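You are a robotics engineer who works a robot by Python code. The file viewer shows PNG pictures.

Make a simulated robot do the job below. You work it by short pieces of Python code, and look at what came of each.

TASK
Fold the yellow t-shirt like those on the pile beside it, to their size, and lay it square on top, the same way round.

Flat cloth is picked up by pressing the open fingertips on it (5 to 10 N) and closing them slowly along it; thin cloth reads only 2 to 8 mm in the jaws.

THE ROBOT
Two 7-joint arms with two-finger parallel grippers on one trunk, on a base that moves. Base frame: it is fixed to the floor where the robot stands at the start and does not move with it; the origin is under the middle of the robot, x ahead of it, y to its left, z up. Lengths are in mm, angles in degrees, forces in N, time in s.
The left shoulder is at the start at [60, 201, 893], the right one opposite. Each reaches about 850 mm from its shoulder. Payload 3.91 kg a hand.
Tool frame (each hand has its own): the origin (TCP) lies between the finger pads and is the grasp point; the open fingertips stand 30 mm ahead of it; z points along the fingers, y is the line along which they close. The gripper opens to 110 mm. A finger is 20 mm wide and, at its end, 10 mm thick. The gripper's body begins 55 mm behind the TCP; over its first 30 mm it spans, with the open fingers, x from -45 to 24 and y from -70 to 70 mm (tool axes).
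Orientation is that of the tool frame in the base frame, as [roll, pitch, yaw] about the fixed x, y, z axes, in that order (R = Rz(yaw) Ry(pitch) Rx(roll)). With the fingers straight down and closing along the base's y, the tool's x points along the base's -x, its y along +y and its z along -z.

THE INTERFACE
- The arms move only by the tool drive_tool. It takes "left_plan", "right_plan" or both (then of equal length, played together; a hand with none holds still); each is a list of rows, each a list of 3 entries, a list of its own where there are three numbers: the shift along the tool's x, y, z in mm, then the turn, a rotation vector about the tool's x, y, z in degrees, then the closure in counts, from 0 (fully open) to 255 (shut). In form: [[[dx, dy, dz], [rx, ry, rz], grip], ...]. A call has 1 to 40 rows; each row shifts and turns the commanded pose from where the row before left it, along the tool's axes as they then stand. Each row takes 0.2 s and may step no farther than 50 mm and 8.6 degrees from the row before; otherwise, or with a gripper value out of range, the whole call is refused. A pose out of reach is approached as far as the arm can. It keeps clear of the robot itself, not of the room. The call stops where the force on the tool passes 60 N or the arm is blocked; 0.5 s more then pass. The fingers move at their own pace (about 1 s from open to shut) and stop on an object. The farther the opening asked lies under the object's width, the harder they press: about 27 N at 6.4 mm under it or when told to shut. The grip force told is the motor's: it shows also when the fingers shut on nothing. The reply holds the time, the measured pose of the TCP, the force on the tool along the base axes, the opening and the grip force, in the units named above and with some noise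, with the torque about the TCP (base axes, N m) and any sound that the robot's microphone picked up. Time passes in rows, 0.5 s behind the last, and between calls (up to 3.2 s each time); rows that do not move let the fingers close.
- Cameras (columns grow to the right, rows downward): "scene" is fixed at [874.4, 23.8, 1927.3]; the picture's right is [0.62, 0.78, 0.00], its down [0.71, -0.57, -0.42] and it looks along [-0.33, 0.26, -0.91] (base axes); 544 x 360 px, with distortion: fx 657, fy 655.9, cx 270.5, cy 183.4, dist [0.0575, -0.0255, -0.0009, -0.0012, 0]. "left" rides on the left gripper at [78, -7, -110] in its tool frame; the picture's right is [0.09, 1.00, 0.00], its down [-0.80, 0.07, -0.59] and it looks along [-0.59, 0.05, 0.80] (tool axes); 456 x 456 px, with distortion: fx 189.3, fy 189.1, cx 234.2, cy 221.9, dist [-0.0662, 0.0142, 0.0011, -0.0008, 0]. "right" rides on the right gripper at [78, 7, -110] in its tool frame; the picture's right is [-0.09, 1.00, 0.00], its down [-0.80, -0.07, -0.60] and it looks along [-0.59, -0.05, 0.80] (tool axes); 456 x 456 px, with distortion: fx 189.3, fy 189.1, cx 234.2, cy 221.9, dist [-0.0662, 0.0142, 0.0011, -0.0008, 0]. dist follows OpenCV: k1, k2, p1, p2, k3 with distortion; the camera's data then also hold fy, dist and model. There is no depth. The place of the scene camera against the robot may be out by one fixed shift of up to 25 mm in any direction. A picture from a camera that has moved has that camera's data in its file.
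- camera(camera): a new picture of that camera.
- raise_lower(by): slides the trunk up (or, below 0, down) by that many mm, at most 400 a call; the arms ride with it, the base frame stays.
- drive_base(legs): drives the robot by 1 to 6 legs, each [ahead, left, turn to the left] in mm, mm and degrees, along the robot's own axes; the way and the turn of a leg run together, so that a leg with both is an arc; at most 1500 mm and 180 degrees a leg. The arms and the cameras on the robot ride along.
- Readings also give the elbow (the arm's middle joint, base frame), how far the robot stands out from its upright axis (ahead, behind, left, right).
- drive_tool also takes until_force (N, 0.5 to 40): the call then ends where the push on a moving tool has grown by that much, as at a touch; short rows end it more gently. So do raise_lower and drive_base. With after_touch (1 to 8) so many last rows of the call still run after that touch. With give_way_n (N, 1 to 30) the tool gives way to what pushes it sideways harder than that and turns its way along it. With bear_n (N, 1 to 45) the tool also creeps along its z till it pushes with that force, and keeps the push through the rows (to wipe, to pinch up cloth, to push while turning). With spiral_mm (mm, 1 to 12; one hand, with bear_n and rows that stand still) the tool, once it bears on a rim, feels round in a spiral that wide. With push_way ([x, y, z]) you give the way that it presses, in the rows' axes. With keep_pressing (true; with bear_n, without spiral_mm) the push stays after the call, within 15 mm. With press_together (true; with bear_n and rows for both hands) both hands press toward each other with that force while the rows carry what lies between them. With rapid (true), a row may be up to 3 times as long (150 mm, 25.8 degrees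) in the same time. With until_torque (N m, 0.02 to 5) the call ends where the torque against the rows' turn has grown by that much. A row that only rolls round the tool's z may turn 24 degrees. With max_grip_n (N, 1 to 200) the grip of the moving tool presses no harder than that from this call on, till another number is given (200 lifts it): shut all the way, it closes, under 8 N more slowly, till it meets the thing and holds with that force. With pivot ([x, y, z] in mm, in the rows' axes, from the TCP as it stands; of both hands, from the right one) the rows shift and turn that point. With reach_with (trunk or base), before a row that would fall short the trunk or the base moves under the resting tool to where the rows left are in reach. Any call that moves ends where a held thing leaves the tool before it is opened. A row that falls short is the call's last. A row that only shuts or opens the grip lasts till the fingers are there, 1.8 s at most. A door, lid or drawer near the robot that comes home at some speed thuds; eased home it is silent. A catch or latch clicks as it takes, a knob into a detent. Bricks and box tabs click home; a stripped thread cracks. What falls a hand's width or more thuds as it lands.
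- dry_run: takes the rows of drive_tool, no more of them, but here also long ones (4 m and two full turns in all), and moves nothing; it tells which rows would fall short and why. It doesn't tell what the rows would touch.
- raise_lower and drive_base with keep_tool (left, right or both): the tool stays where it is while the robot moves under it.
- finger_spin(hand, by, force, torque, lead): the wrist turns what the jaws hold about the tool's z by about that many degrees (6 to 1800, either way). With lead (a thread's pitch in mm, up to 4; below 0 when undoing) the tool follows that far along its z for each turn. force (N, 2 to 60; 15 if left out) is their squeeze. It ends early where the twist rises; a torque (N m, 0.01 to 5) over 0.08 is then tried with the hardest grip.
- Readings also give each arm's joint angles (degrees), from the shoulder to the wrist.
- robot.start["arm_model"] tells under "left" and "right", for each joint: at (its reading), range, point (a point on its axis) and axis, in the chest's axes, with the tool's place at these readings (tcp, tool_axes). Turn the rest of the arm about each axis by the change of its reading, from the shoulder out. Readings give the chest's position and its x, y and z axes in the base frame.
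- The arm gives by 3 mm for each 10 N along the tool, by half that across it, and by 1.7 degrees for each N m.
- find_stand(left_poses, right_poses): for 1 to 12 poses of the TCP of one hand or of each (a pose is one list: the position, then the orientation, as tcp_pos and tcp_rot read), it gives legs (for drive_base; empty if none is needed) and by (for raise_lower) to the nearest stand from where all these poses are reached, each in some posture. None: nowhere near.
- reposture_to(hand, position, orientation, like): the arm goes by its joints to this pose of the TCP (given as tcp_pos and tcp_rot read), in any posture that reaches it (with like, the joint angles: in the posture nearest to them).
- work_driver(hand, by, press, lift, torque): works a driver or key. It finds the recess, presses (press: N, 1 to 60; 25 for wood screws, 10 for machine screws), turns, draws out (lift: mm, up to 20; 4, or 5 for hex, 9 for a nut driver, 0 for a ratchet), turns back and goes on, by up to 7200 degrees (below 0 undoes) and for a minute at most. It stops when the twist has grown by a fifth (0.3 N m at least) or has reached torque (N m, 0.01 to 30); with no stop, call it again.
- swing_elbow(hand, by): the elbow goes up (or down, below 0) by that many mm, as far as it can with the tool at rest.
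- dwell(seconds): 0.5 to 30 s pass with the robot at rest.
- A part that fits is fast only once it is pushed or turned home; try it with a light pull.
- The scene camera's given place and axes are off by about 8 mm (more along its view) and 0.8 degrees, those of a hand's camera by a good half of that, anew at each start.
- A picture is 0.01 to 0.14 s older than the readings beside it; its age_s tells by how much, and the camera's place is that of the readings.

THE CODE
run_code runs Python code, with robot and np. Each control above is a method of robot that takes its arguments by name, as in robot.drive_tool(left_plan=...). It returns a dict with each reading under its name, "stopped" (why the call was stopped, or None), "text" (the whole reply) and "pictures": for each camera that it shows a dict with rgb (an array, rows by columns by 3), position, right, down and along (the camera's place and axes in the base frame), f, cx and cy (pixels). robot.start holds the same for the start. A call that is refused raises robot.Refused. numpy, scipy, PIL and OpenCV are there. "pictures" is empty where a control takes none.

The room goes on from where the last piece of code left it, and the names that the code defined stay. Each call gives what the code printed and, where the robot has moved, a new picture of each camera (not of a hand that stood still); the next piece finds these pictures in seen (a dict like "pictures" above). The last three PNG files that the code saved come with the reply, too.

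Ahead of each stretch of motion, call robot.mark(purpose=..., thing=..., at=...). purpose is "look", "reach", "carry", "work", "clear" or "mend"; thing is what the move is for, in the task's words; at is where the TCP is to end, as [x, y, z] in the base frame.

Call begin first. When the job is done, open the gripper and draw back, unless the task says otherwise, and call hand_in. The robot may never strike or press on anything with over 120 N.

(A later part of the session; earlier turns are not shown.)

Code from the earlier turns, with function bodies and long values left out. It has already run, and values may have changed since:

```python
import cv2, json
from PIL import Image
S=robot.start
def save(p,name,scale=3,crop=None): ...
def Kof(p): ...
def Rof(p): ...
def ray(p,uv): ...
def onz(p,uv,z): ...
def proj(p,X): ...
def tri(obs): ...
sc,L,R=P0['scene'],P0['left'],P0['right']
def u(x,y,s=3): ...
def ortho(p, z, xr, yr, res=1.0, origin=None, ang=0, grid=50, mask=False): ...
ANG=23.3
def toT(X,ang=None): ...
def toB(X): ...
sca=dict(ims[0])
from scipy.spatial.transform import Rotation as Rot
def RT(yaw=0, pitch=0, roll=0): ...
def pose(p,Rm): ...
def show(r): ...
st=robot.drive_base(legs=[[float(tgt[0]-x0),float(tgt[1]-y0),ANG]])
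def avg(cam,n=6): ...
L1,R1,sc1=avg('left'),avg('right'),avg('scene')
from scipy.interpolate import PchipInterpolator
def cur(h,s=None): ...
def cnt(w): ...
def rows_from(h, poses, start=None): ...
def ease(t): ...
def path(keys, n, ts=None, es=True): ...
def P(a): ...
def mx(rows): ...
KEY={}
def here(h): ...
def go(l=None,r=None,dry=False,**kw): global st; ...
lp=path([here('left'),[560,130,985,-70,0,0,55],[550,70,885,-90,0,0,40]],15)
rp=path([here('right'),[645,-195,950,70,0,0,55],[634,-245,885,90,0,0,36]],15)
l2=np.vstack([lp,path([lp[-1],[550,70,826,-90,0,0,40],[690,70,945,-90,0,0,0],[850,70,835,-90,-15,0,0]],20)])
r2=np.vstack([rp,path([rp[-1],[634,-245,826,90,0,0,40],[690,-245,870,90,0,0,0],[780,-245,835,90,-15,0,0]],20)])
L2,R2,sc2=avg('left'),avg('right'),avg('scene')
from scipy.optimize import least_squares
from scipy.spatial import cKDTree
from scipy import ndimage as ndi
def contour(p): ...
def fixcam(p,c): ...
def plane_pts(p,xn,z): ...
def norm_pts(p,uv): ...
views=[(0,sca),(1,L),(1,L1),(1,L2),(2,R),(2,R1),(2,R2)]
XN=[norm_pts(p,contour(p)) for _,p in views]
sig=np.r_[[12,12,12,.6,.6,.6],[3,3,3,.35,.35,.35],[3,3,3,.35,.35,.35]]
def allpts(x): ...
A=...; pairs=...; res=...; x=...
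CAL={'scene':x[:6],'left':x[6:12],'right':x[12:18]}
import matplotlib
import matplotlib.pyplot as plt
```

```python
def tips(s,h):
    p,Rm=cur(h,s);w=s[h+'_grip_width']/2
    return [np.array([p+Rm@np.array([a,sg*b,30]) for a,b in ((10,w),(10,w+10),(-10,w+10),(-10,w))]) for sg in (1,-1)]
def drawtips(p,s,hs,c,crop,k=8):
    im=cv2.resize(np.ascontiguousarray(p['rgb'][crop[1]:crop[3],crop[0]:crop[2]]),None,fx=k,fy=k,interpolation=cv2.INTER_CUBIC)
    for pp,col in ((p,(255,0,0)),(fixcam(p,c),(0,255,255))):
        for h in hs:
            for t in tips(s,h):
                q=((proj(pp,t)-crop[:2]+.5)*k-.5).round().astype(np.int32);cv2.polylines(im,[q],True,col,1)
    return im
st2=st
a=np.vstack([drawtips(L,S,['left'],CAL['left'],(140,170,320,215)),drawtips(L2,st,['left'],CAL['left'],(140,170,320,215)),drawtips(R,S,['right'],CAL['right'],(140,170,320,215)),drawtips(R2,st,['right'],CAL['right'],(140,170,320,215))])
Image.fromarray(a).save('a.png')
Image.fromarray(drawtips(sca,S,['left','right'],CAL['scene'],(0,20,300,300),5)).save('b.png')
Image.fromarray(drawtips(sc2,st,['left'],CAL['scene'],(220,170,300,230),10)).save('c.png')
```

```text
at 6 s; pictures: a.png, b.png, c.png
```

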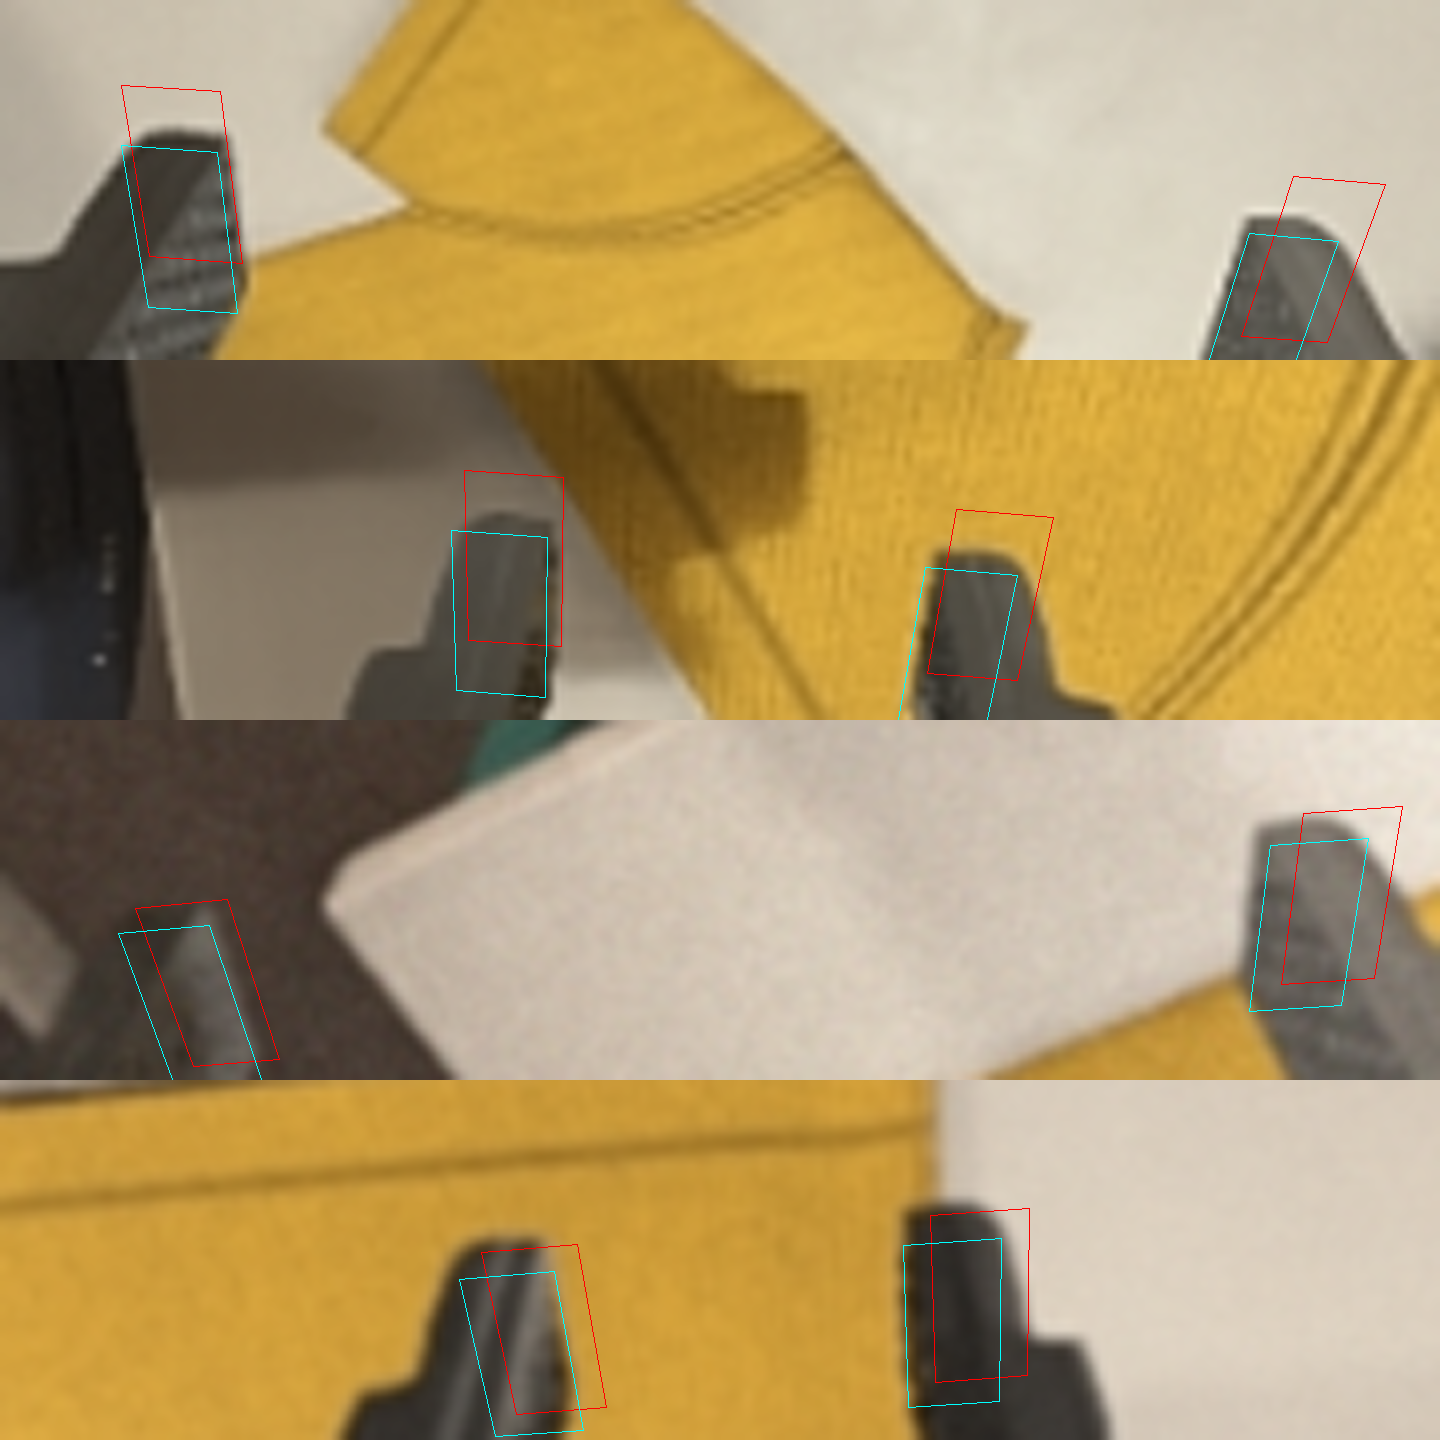

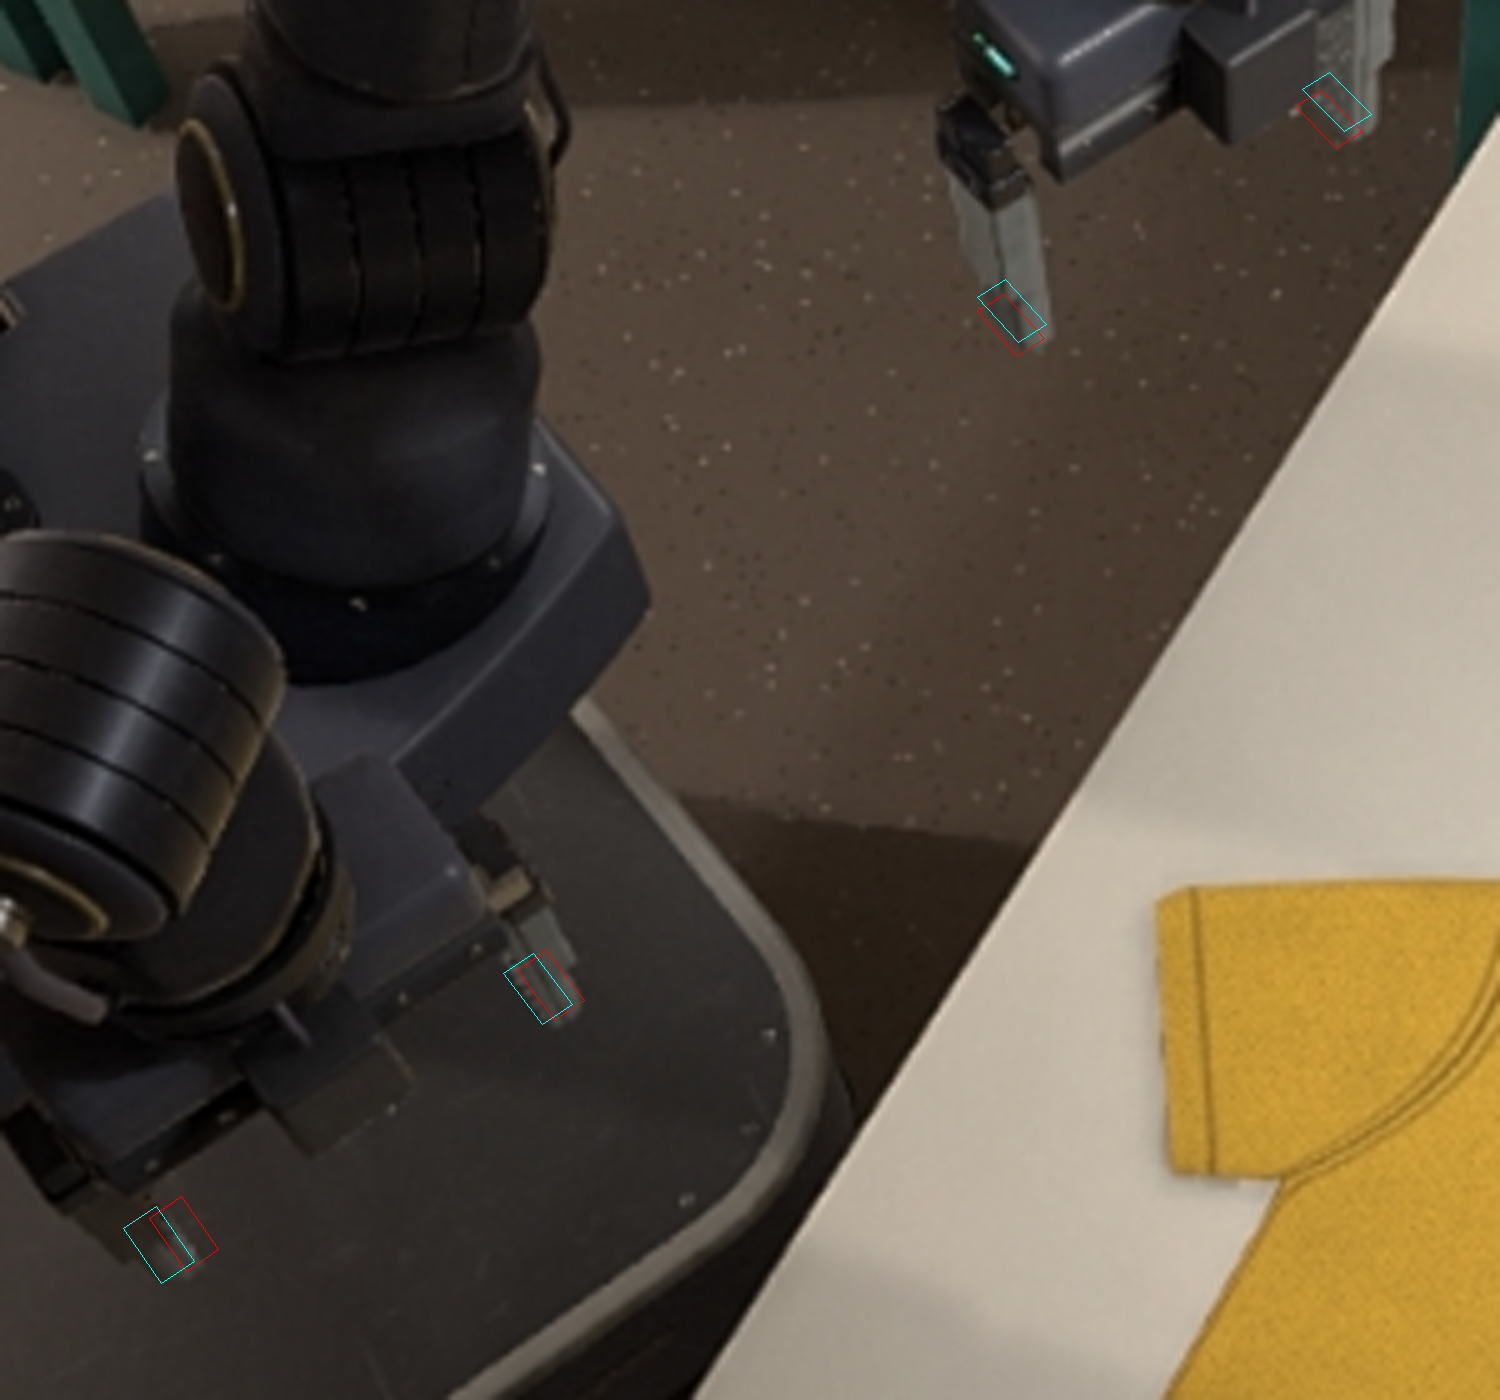

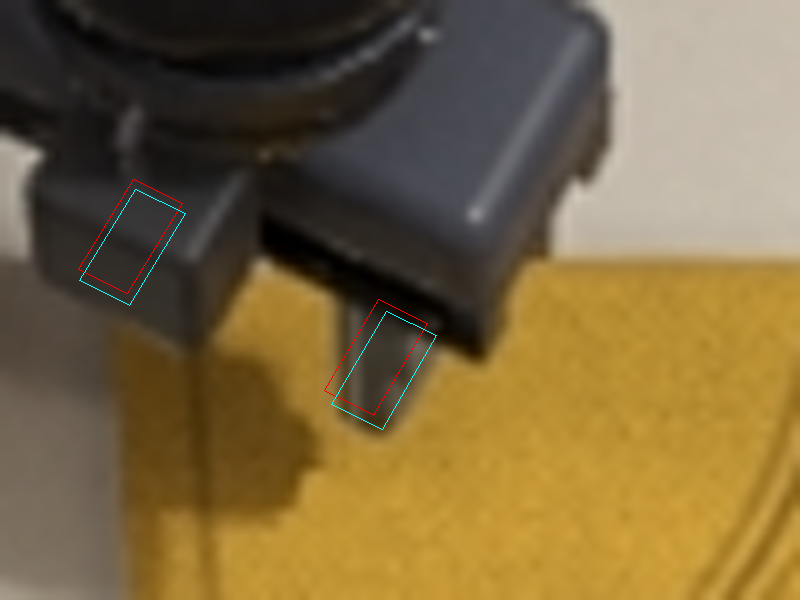

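```python
def px8(a,b): return np.array([(a+.5)/8-.5+140,(b+.5)/8-.5+170])
FT=[(1,L,tips(S,'left')[1][0],px8(224,133)),(1,L,tips(S,'left')[0][0],px8(1246,217)),
    (1,L2,tips(st2,'left')[1][0],px8(553,160)),(1,L2,tips(st2,'left')[0][0],px8(935,192)),
    (2,R,tips(S,'right')[0][0],px8(1258,108)),(2,R2,tips(st2,'right')[1][0],px8(550,158)),(2,R2,tips(st2,'right')[0][0],px8(906,130))]
cs=fixcam(sca,CAL['scene'])
for h,s__,k,dd in (('left',S,0,(1,1)),('left',S,1,(1,1)),('right',S,0,(1.4,.5)),('right',S,1,(1.4,-.5)),('left',st2,0,(0,.4))):
    X=tips(s__,h)[k].mean(0);FT.append((0,sca,X,proj(cs,X)[0]+dd))
def res2(x):
    A=allpts(x);sc_=np.std(A[5],axis=0).sum()/np.std(A0[5],axis=0).sum()
    return np.concatenate([((A[i][a]-A[j][b].mean(1))*n_).sum(1)/8/sc_ for i,j,a,b,n_ in pairs]+[(proj(fixcam(p,x[6*c:6*c+6]),X)[0]-q)/0.7 for c,p,X,q in FT]+[x[:18]/sig])
A0=allpts(x);x=least_squares(res2,x).x;print(x.round(2));print((res2(x)[-18-2*len(FT):-18]*.7).round(1))
CAL={'scene':x[:6],'left':x[6:12],'right':x[12:18]};ZS=x[18]
A=np.vstack(allpts(x))
for nm,sel,ax in (('near side',(A[:,0]<630)&(A[:,1]<-30)&(A[:,1]>-250),0),('far side',(A[:,0]>920)&(A[:,1]<-30)&(A[:,1]>-250),0),('hem',(A[:,1]<-250)&(A[:,0]>625)&(A[:,0]<930),1)):
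    print(nm,np.median(A[sel,ax]).round(1),np.polyfit(A[sel,1-ax],A[sel,ax],1).round(4))
OUT0=A
def C(cam,n=5): return fixcam(avg(cam,n),CAL[cam])
def overlay(im,pts,xr,yr,res,col=(255,0,0),line=False):
    q=np.c_[(yr[1]-np.array(pts)[:,1])/res,(xr[1]-np.array(pts)[:,0])/res].round().astype(np.int32)
    if line: cv2.polylines(im,[q],True,col,1)
    else:
        for a in q: cv2.circle(im,(int(a[0]),int(a[1])),0,col,-1)
    return im
xr,yr=(480,1070),(-290,500)
Image.fromarray(overlay(ortho(fixcam(sca,CAL['scene']),ZS,xr,yr,.5,ang=ANG,grid=20),A,xr,yr,.5)).save('a.png')
a=np.hstack([ortho(fixcam(p,CAL[c]),850,(720,1020),(200,500),0.5,ang=ANG,grid=20) for p,c in ((sca,'scene'),(L1,'left'),(R1,'right'))])
Image.fromarray(a).save('c.png')
```

```text
[-1.1090e+01  1.1430e+01  2.2190e+01 -7.1000e-01 -4.4000e-01  3.0000e-02
  1.8000e+00 -2.1800e+00 -8.5800e+00 -2.7000e-01 -1.2000e-01  9.0000e-02
  1.8900e+00  1.9000e-01 -4.4900e+00  6.0000e-02 -3.2000e-01  1.5000e-01
  8.0054e+02]
[ 0.7  0.3  0.  -0.1  0.1  0.1 -1.1 -0.2  0.4 -1.   0.7  1.1 -0.8  1.3
 -0.2  0.2  0.  -0.1 -0.3 -0.3 -0.2  0.5  0.3  0.3]
near side 606.8 [-1.600000e-03  6.064965e+02]
far side 934.6 [-3.800000e-03  9.338868e+02]
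hem -256.2 [ 1.40000e-03 -2.57352e+02]
at 6 s; pictures: a.png, c.png
```

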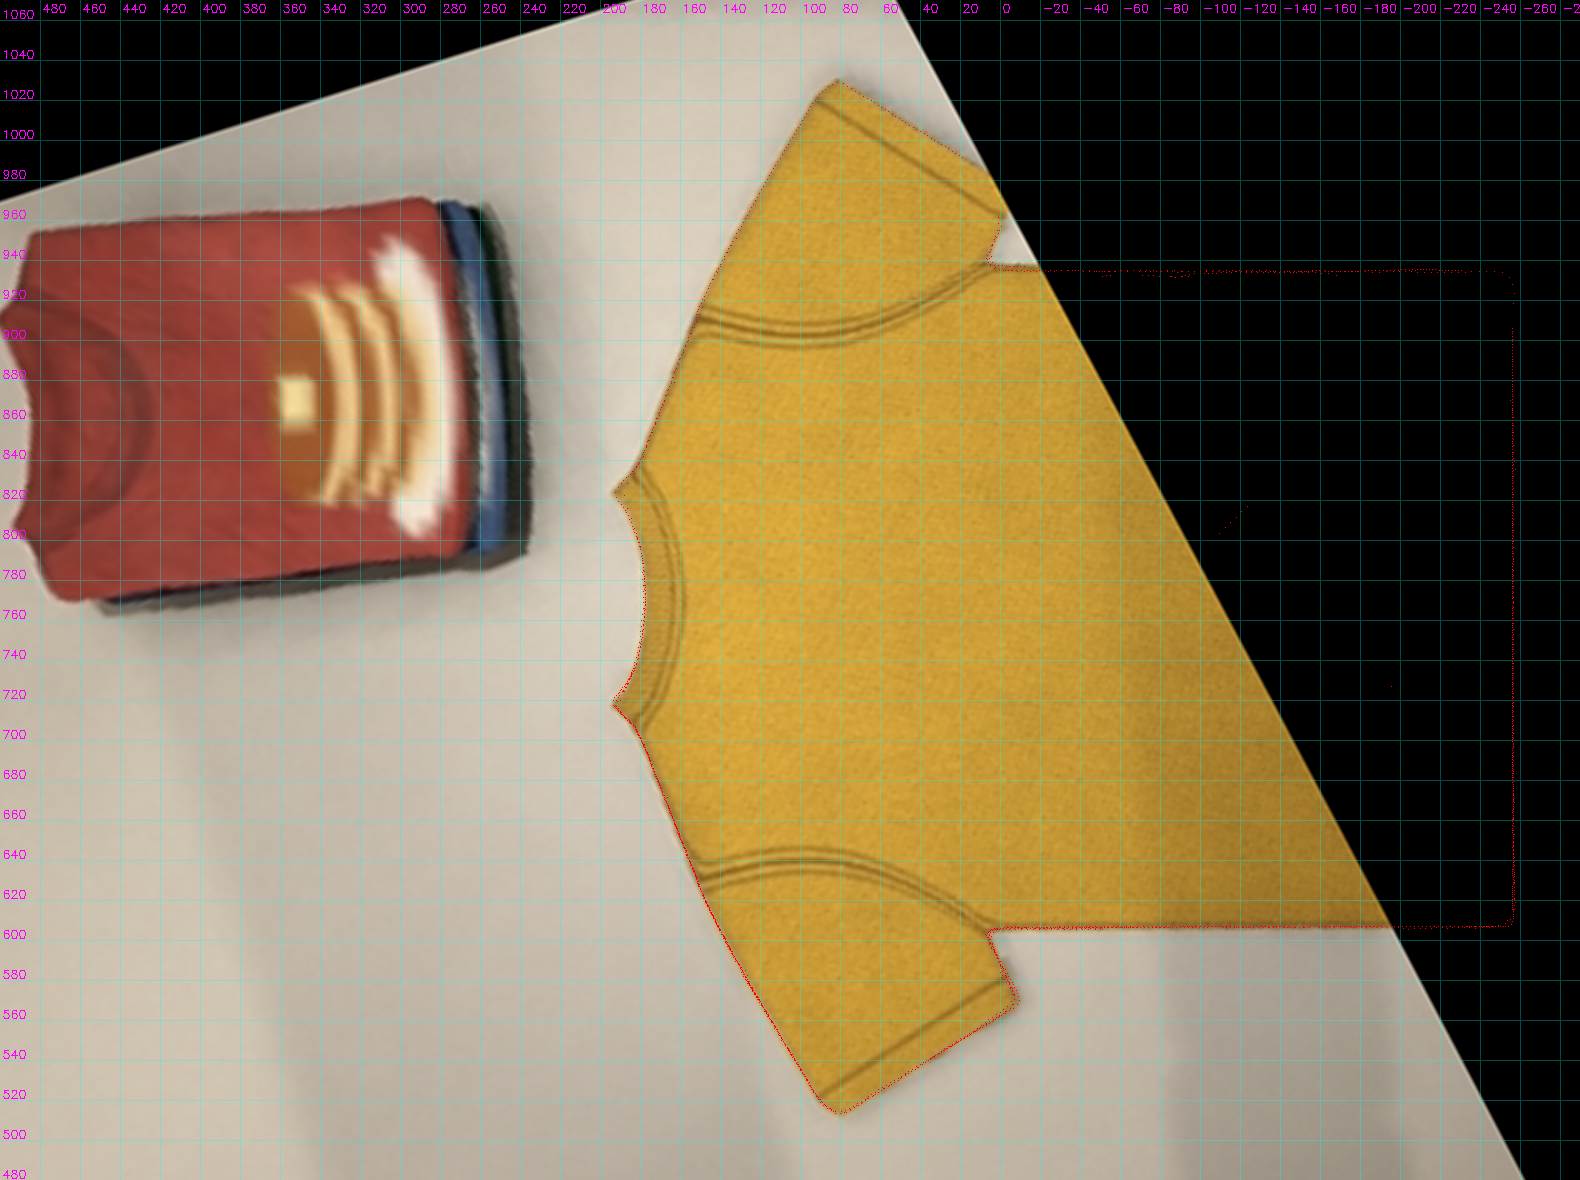

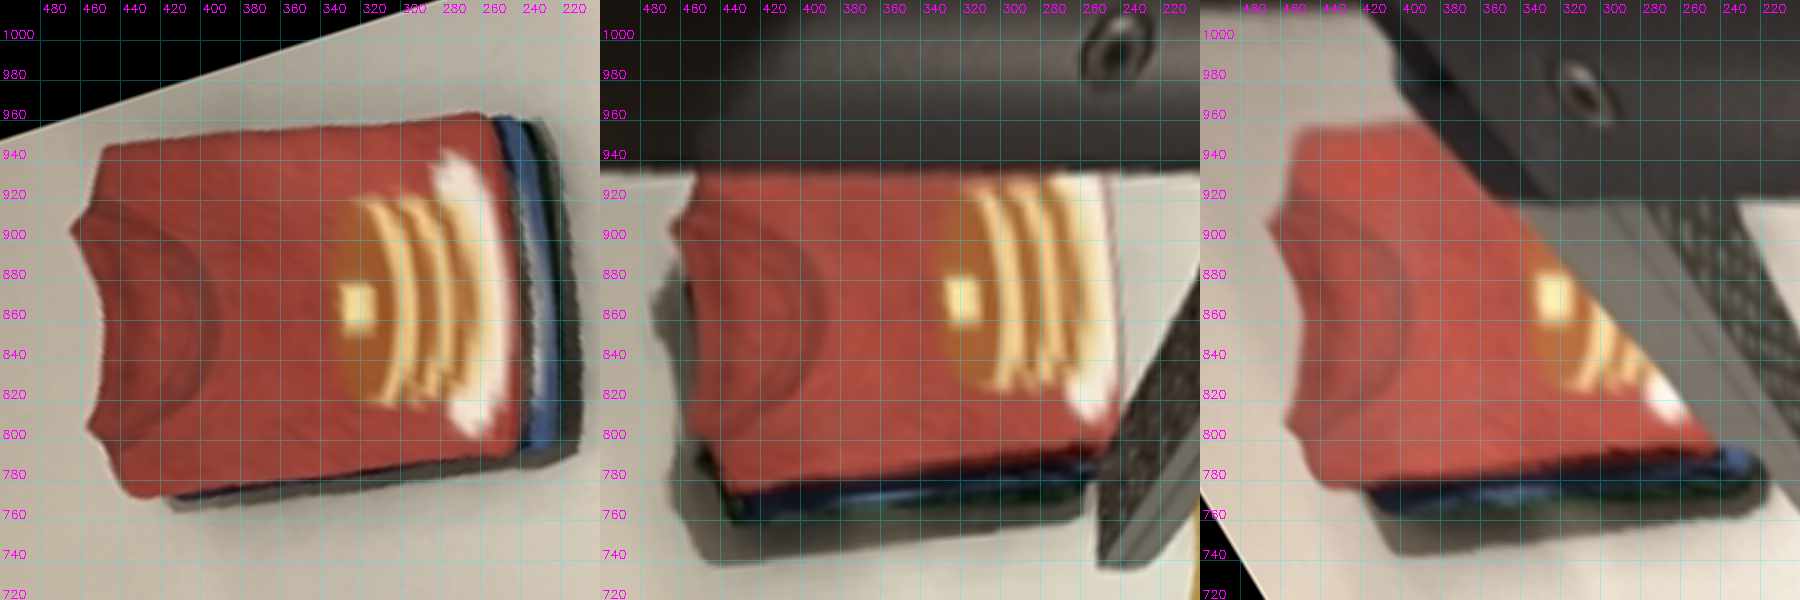

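```python
robot.mark(purpose='reach',thing='near sleeve and hem corner of the yellow t-shirt',at=[float(a) for a in toB([546,75,828])])
lp=path([here('left'),[546,75,848,-90,0,0,36],[546,75,818,-90,0,0,36]],8,es=False)
rp=path([here('right'),[634,-243,848,90,0,0,36],[634,-243,818,90,0,0,36]],8,es=False)
go(lp,rp,until_force=3)
L3,R3=C('left'),C('right');save(L3,'a.png',5,(130,100,340,270));save(R3,'b.png',5,(130,100,340,270))
```

```text
max step {'left_plan': (np.float64(8.5), np.float64(0.1)), 'right_plan': (np.float64(8.4), np.float64(0.0))}
left T [546.2  74.8 833.2] rot [-179.9, -0.1, 113.3] F [0.2, 0.2, 2.3] w 33.6 g 0.0 q [-30.7, 23.1, 11.7, 116.2, -23.2, 57.3, -32.4]
right T [ 634.6 -242.7  832.7] rot [180.0, 0.0, -66.7] F [-0.3, -0.4, 2.1] w 35.8 g 0.1 q [-0.9, 13.6, -8.0, 107.4, -21.4, 58.4, -86.0]
stopped stopped in row 8 (right hand): the force on the tool changed by as much as was asked; the commanded pose now lies on the row's line, as far along as the tool got t 9.2 base [193.4, 141.1, 23.3] chest [191.3, 139.6, 892.3] trunk [-337.0, 253.0]
["left joints allow a turn about the tool's z of: [180.0, -250.0]", "right joints allow a turn about the tool's z of: [320.0, -90.0]", "stopped in row 8 (right hand): the force on the tool changed by as much as was asked; the commanded pose now lies on the row's line, as far along as the tool got"]
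at 9 s; pictures: scene, right, left, a.png, b.png
```

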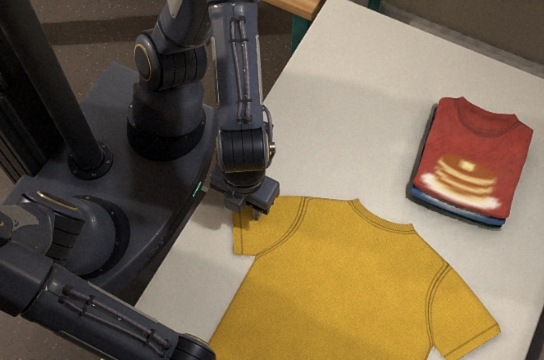

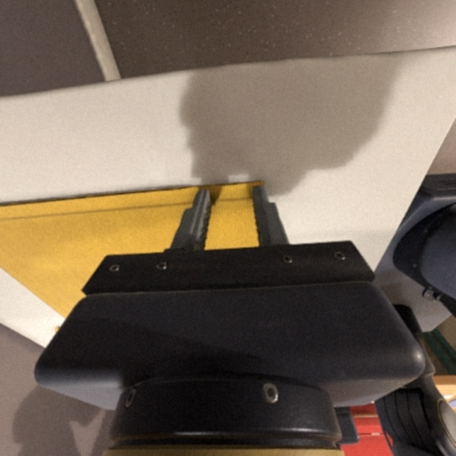

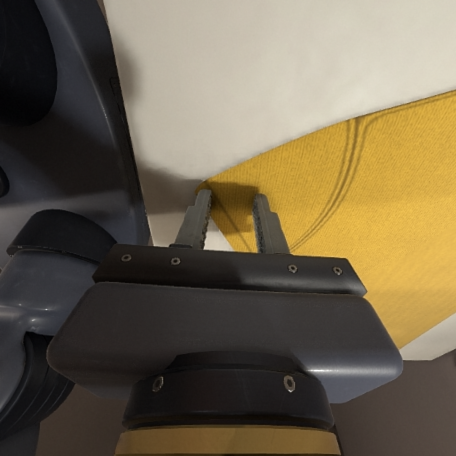

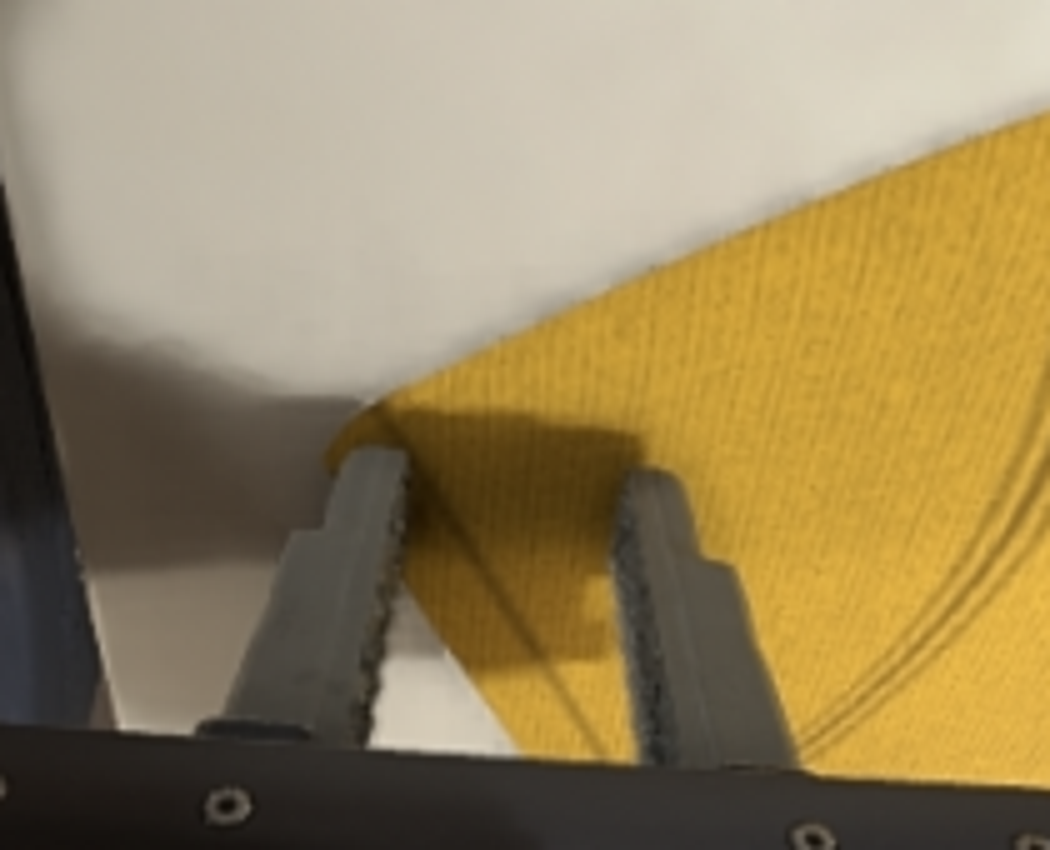

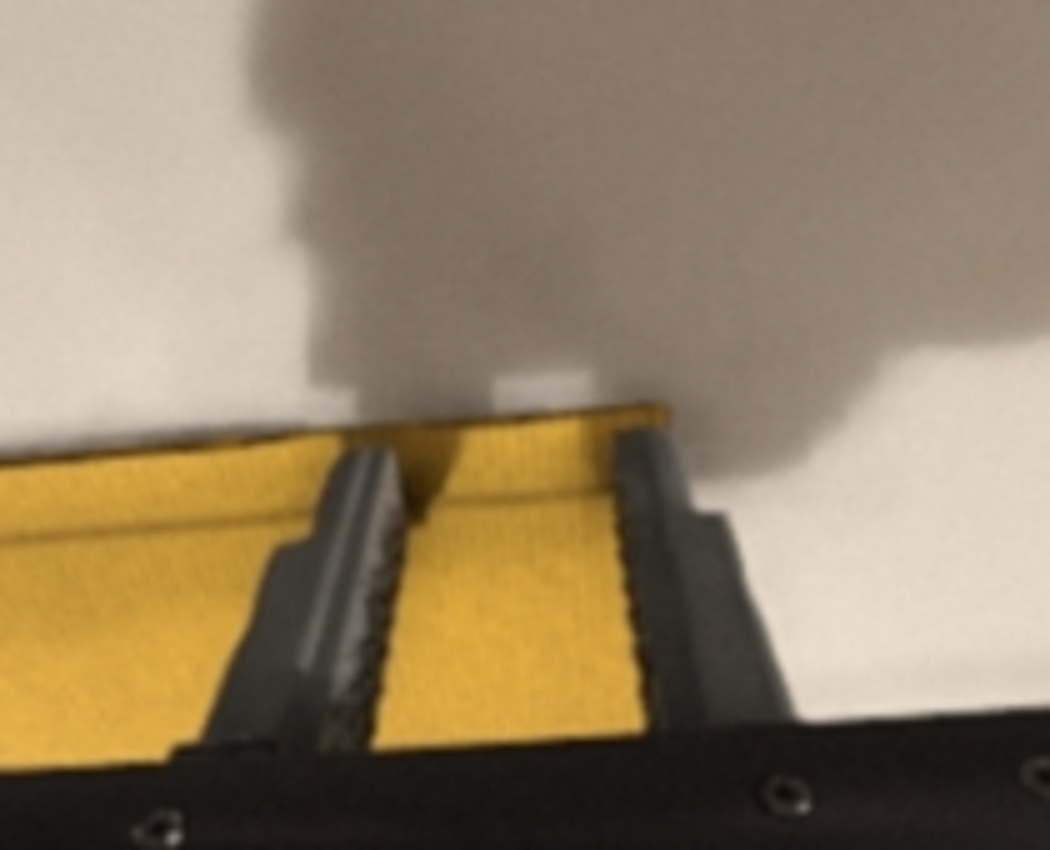

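```python
def pinch(h,dirv,wend=5,n=8,pre=3,post=3,frac=0.5):
    k=here(h);w0=st[h+'_grip_width'];rows=[]
    k[6]=KEY[h][6] if abs(KEY[h][6]-w0)<1 else w0
    for i in range(pre): rows.append(k.copy())
    for i in range(1,n+1):
        w=w0*(1-i/n);q=k.copy();q[:2]+=np.array(dirv)*(w0-max(w,wend))*frac;q[6]=w;rows.append(q)
    for i in range(post): rows.append(q.copy())
    return np.array(rows)
robot.mark(purpose='work',thing='pinch the near sleeve and hem corner of the yellow t-shirt',at=[float(a) for a in toB([560,75,832])])
go(pinch('left',(1,0)),pinch('right',(1,0)),bear_n=7)
L3,R3=C('left'),C('right');save(L3,'a.png',5,(130,100,340,270));save(R3,'b.png',5,(130,100,340,270))
```

```text
max step {'left_plan': (np.float64(2.1), np.float64(0.1)), 'right_plan': (np.float64(2.2), np.float64(0.0))}
left T [560.2  75.3 832.7] rot [179.8, 0.3, 113.3] F [-1.0, -1.8, 6.4] w 3.1 g 26.7 q [-29.5, 24.3, 11.2, 114.4, -23.6, 57.2, -34.0]
right T [ 649.8 -242.2  832.3] rot [-179.9, -0.1, -66.8] F [-1.7, -0.9, 7.2] w 5.0 g 6.1 q [-0.8, 16.0, -7.8, 104.4, -21.0, 58.9, -86.0]
stopped None t 17.1 base [193.4, 141.1, 23.3] chest [190.8, 139.5, 892.4] trunk [-337.0, 253.0]
["left joints allow a turn about the tool's z of: [180.0, -250.0]", "right joints allow a turn about the tool's z of: [320.0, -90.0]"]
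at 17 s; pictures: scene, right, left, a.png, b.png
```

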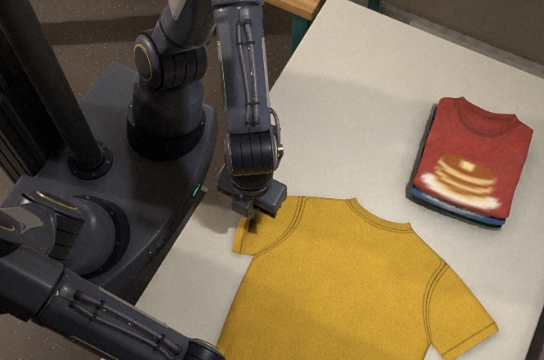

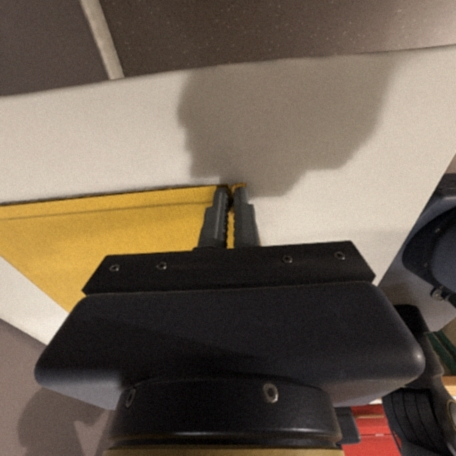

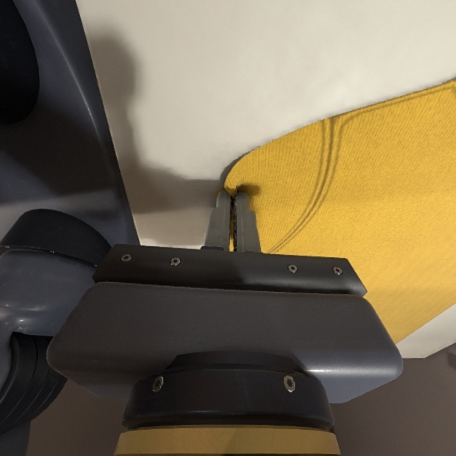

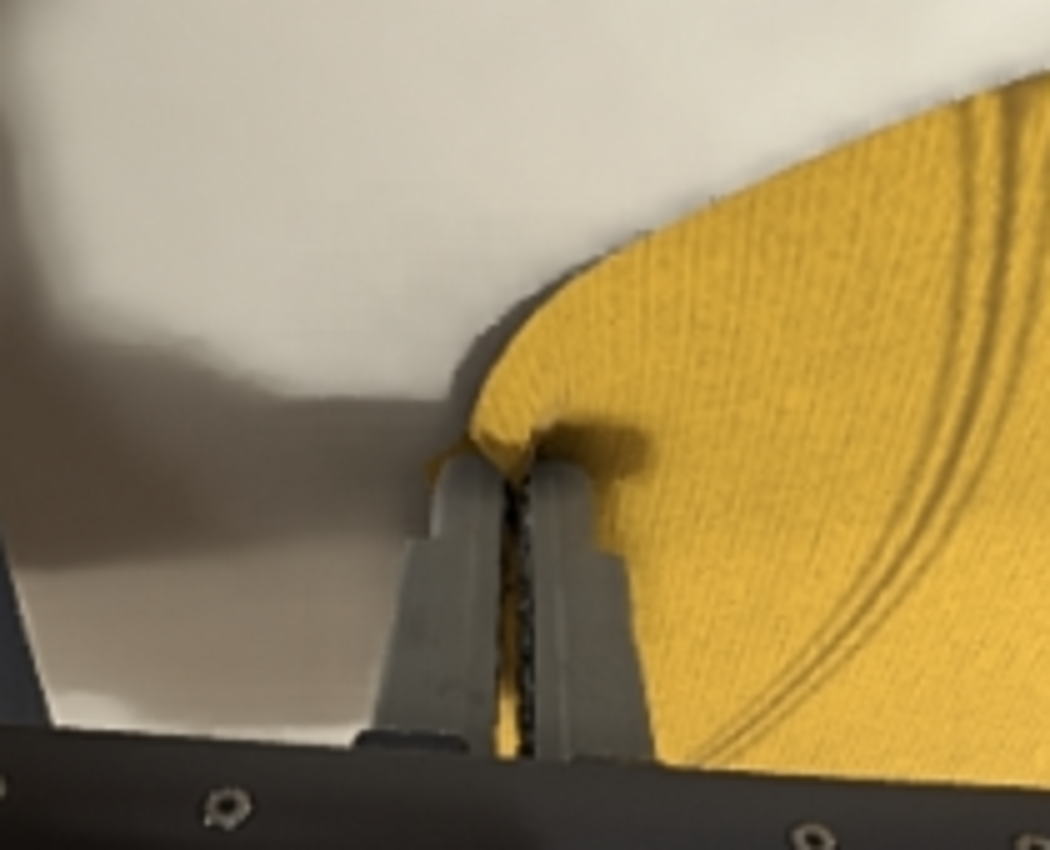

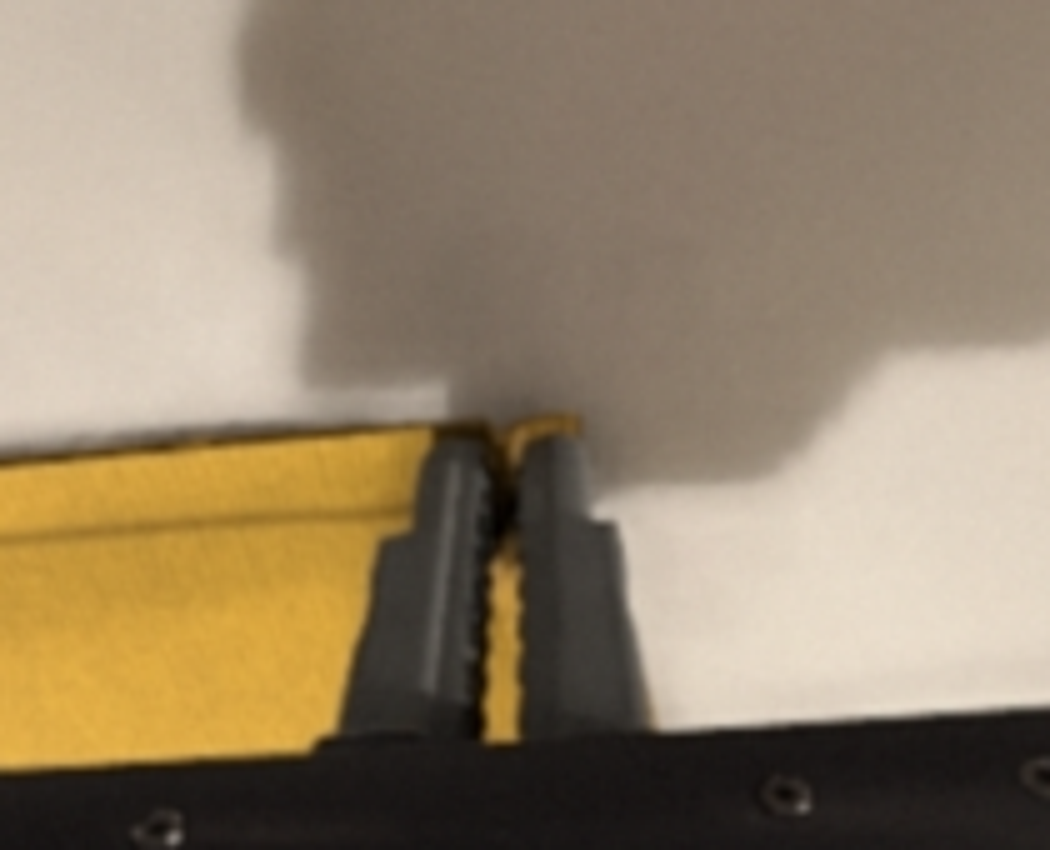

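```python
def view(cams,z=803,xr=(480,1070),yr=(-290,300),res=.6,name='a.png',ref=True,lines=None,grid=20,n=4,stack='h'):
    ims=[]
    for c in cams:
        p=C(c,n) if isinstance(c,str) else c
        im=ortho(p,z,xr,yr,res,ang=ANG,grid=grid)
        if ref: overlay(im,OUT0[::2],xr,yr,res)
        for l in (lines or []): overlay(im,l,xr,yr,res,(0,0,255),True)
        ims.append(im)
    Image.fromarray(np.hstack(ims) if stack=='h' else np.vstack(ims)).save(name)
view(['scene'],z=801,res=.5)
view(['left','right'],z=801,name='b.png',res=.7)
```

```text
at 17 s; pictures: a.png, b.png
```

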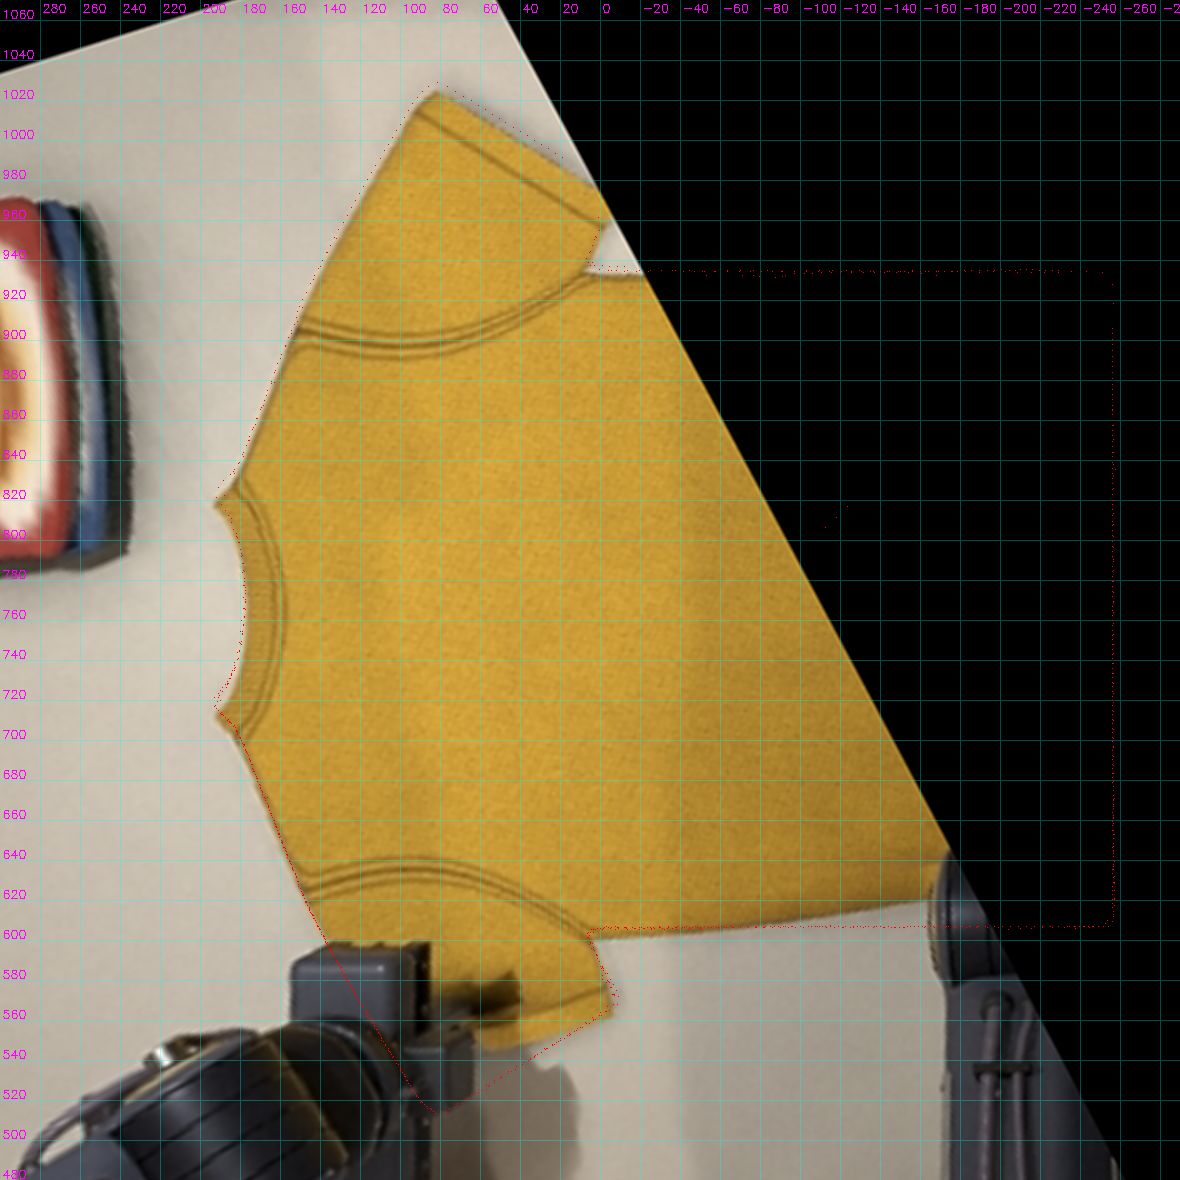

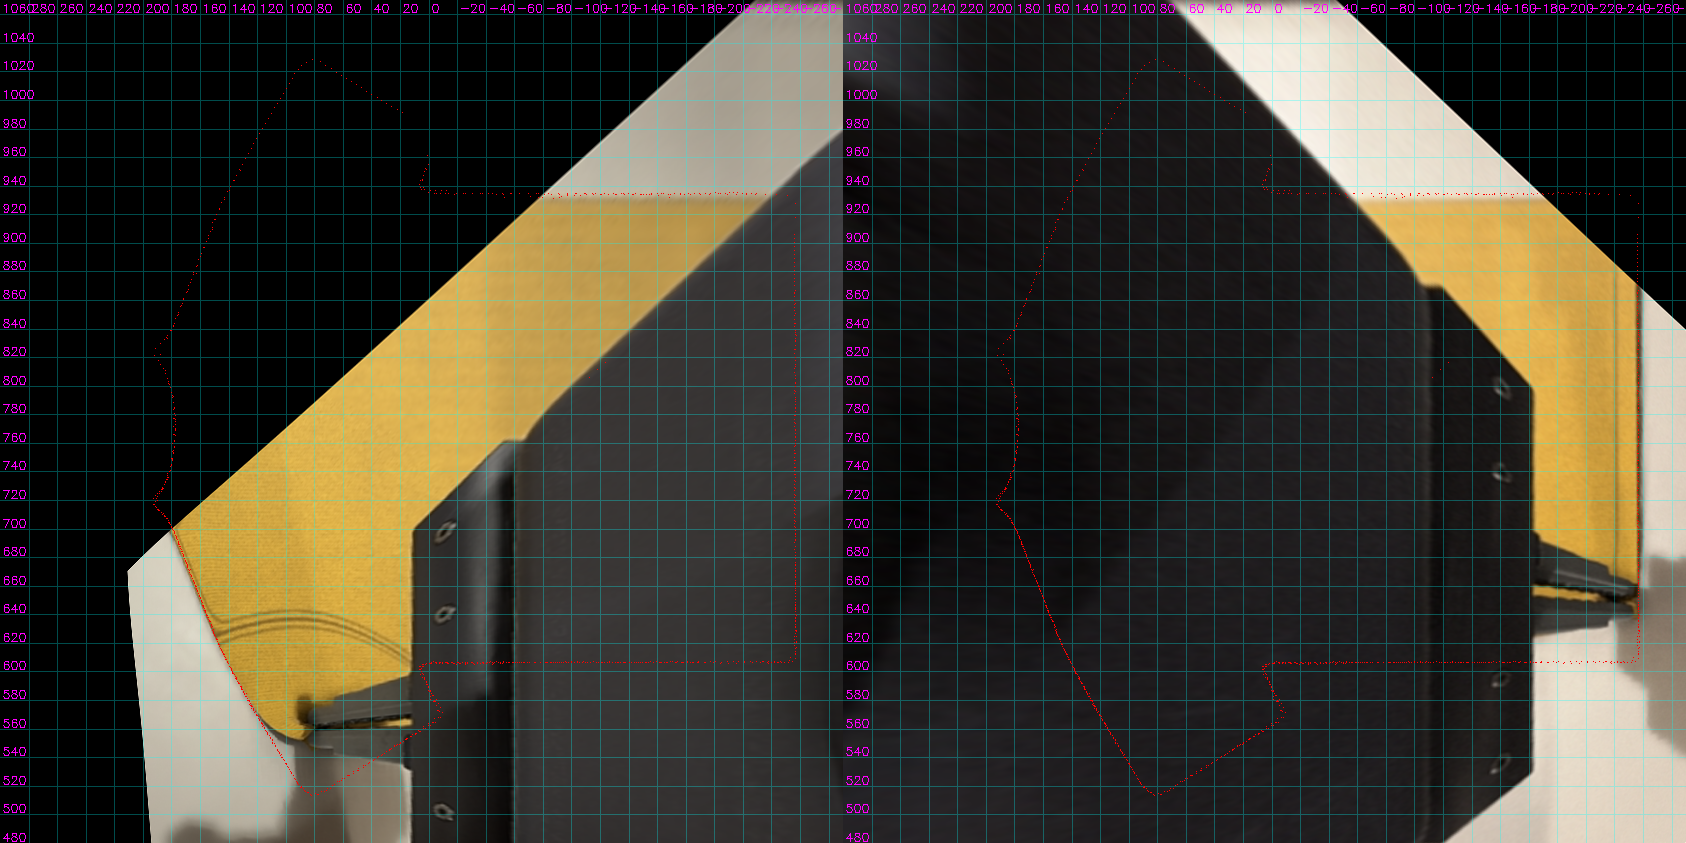

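```python
def tip2tcp(a):
    a=np.array(a,float).copy()
    for k in a.reshape(-1,7): k[:3]-=30*toT(RT(*k[3:6])[:,2])
    return a
def tiphere(h):
    k=here(h);k[:3]+=30*toT(RT(*k[3:6])[:,2]);return k
ts=[0,1,2,3,4]
lp=tip2tcp(path([tiphere('left'),[612,75,868,-90,0,0,0],[680,75,912,-90,-4,0,0],[745,75,872,-90,-8,0,0],[790,75,817,-90,-10,0,0]],18,ts))
rp=tip2tcp(path([tiphere('right'),[662,-243,821,90,-3,0,0],[680,-243,834,90,-10,0,0],[694,-243,828,90,-17,0,0],[701,-243,818,90,-20,0,0]],18,ts))
d=go(lp,rp,dry=True)
if 'every row' in d['text']:
    robot.mark(purpose='work',thing='fold the near side of the yellow t-shirt',at=[float(a) for a in toB(lp[-1,:3])])
    go(lp,rp)
    view(['scene'],z=804,res=.5)
    L3,R3=C('left'),C('right');save(L3,'b.png',3,(0,0,456,330));save(R3,'c.png',3,(0,0,456,330))
```

```text
max step {'left_plan': (np.float64(24.8), np.float64(1.5)), 'right_plan': (np.float64(7.7), np.float64(2.2))}
every row is in reach
max step {'left_plan': (np.float64(24.8), np.float64(1.5)), 'right_plan': (np.float64(7.7), np.float64(2.2))}
left T [796.1  74.7 843.4] rot [-169.9, -0.2, 113.2] F [-0.7, -0.6, 0.5] w 3.1 g 27.0 q [-18.6, 57.9, 8.8, 50.3, -21.2, 90.4, -60.4]
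right T [ 711.1 -243.7  843.5] rot [160.1, 0.3, -66.6] F [-0.1, 0.3, 0.5] w 5.0 g 5.7 q [0.1, 35.9, -7.1, 74.0, -16.8, 88.8, -90.2]
stopped None t 21.1 base [193.4, 141.1, 23.3] chest [192.4, 140.0, 892.4] trunk [-337.0, 253.0]
["left joints allow a turn about the tool's z of: [120.0, -250.0]", "right joints allow a turn about the tool's z of: [310.0, -90.0]"]
at 21 s; pictures: scene, right, left, a.png, b.png, c.png
```

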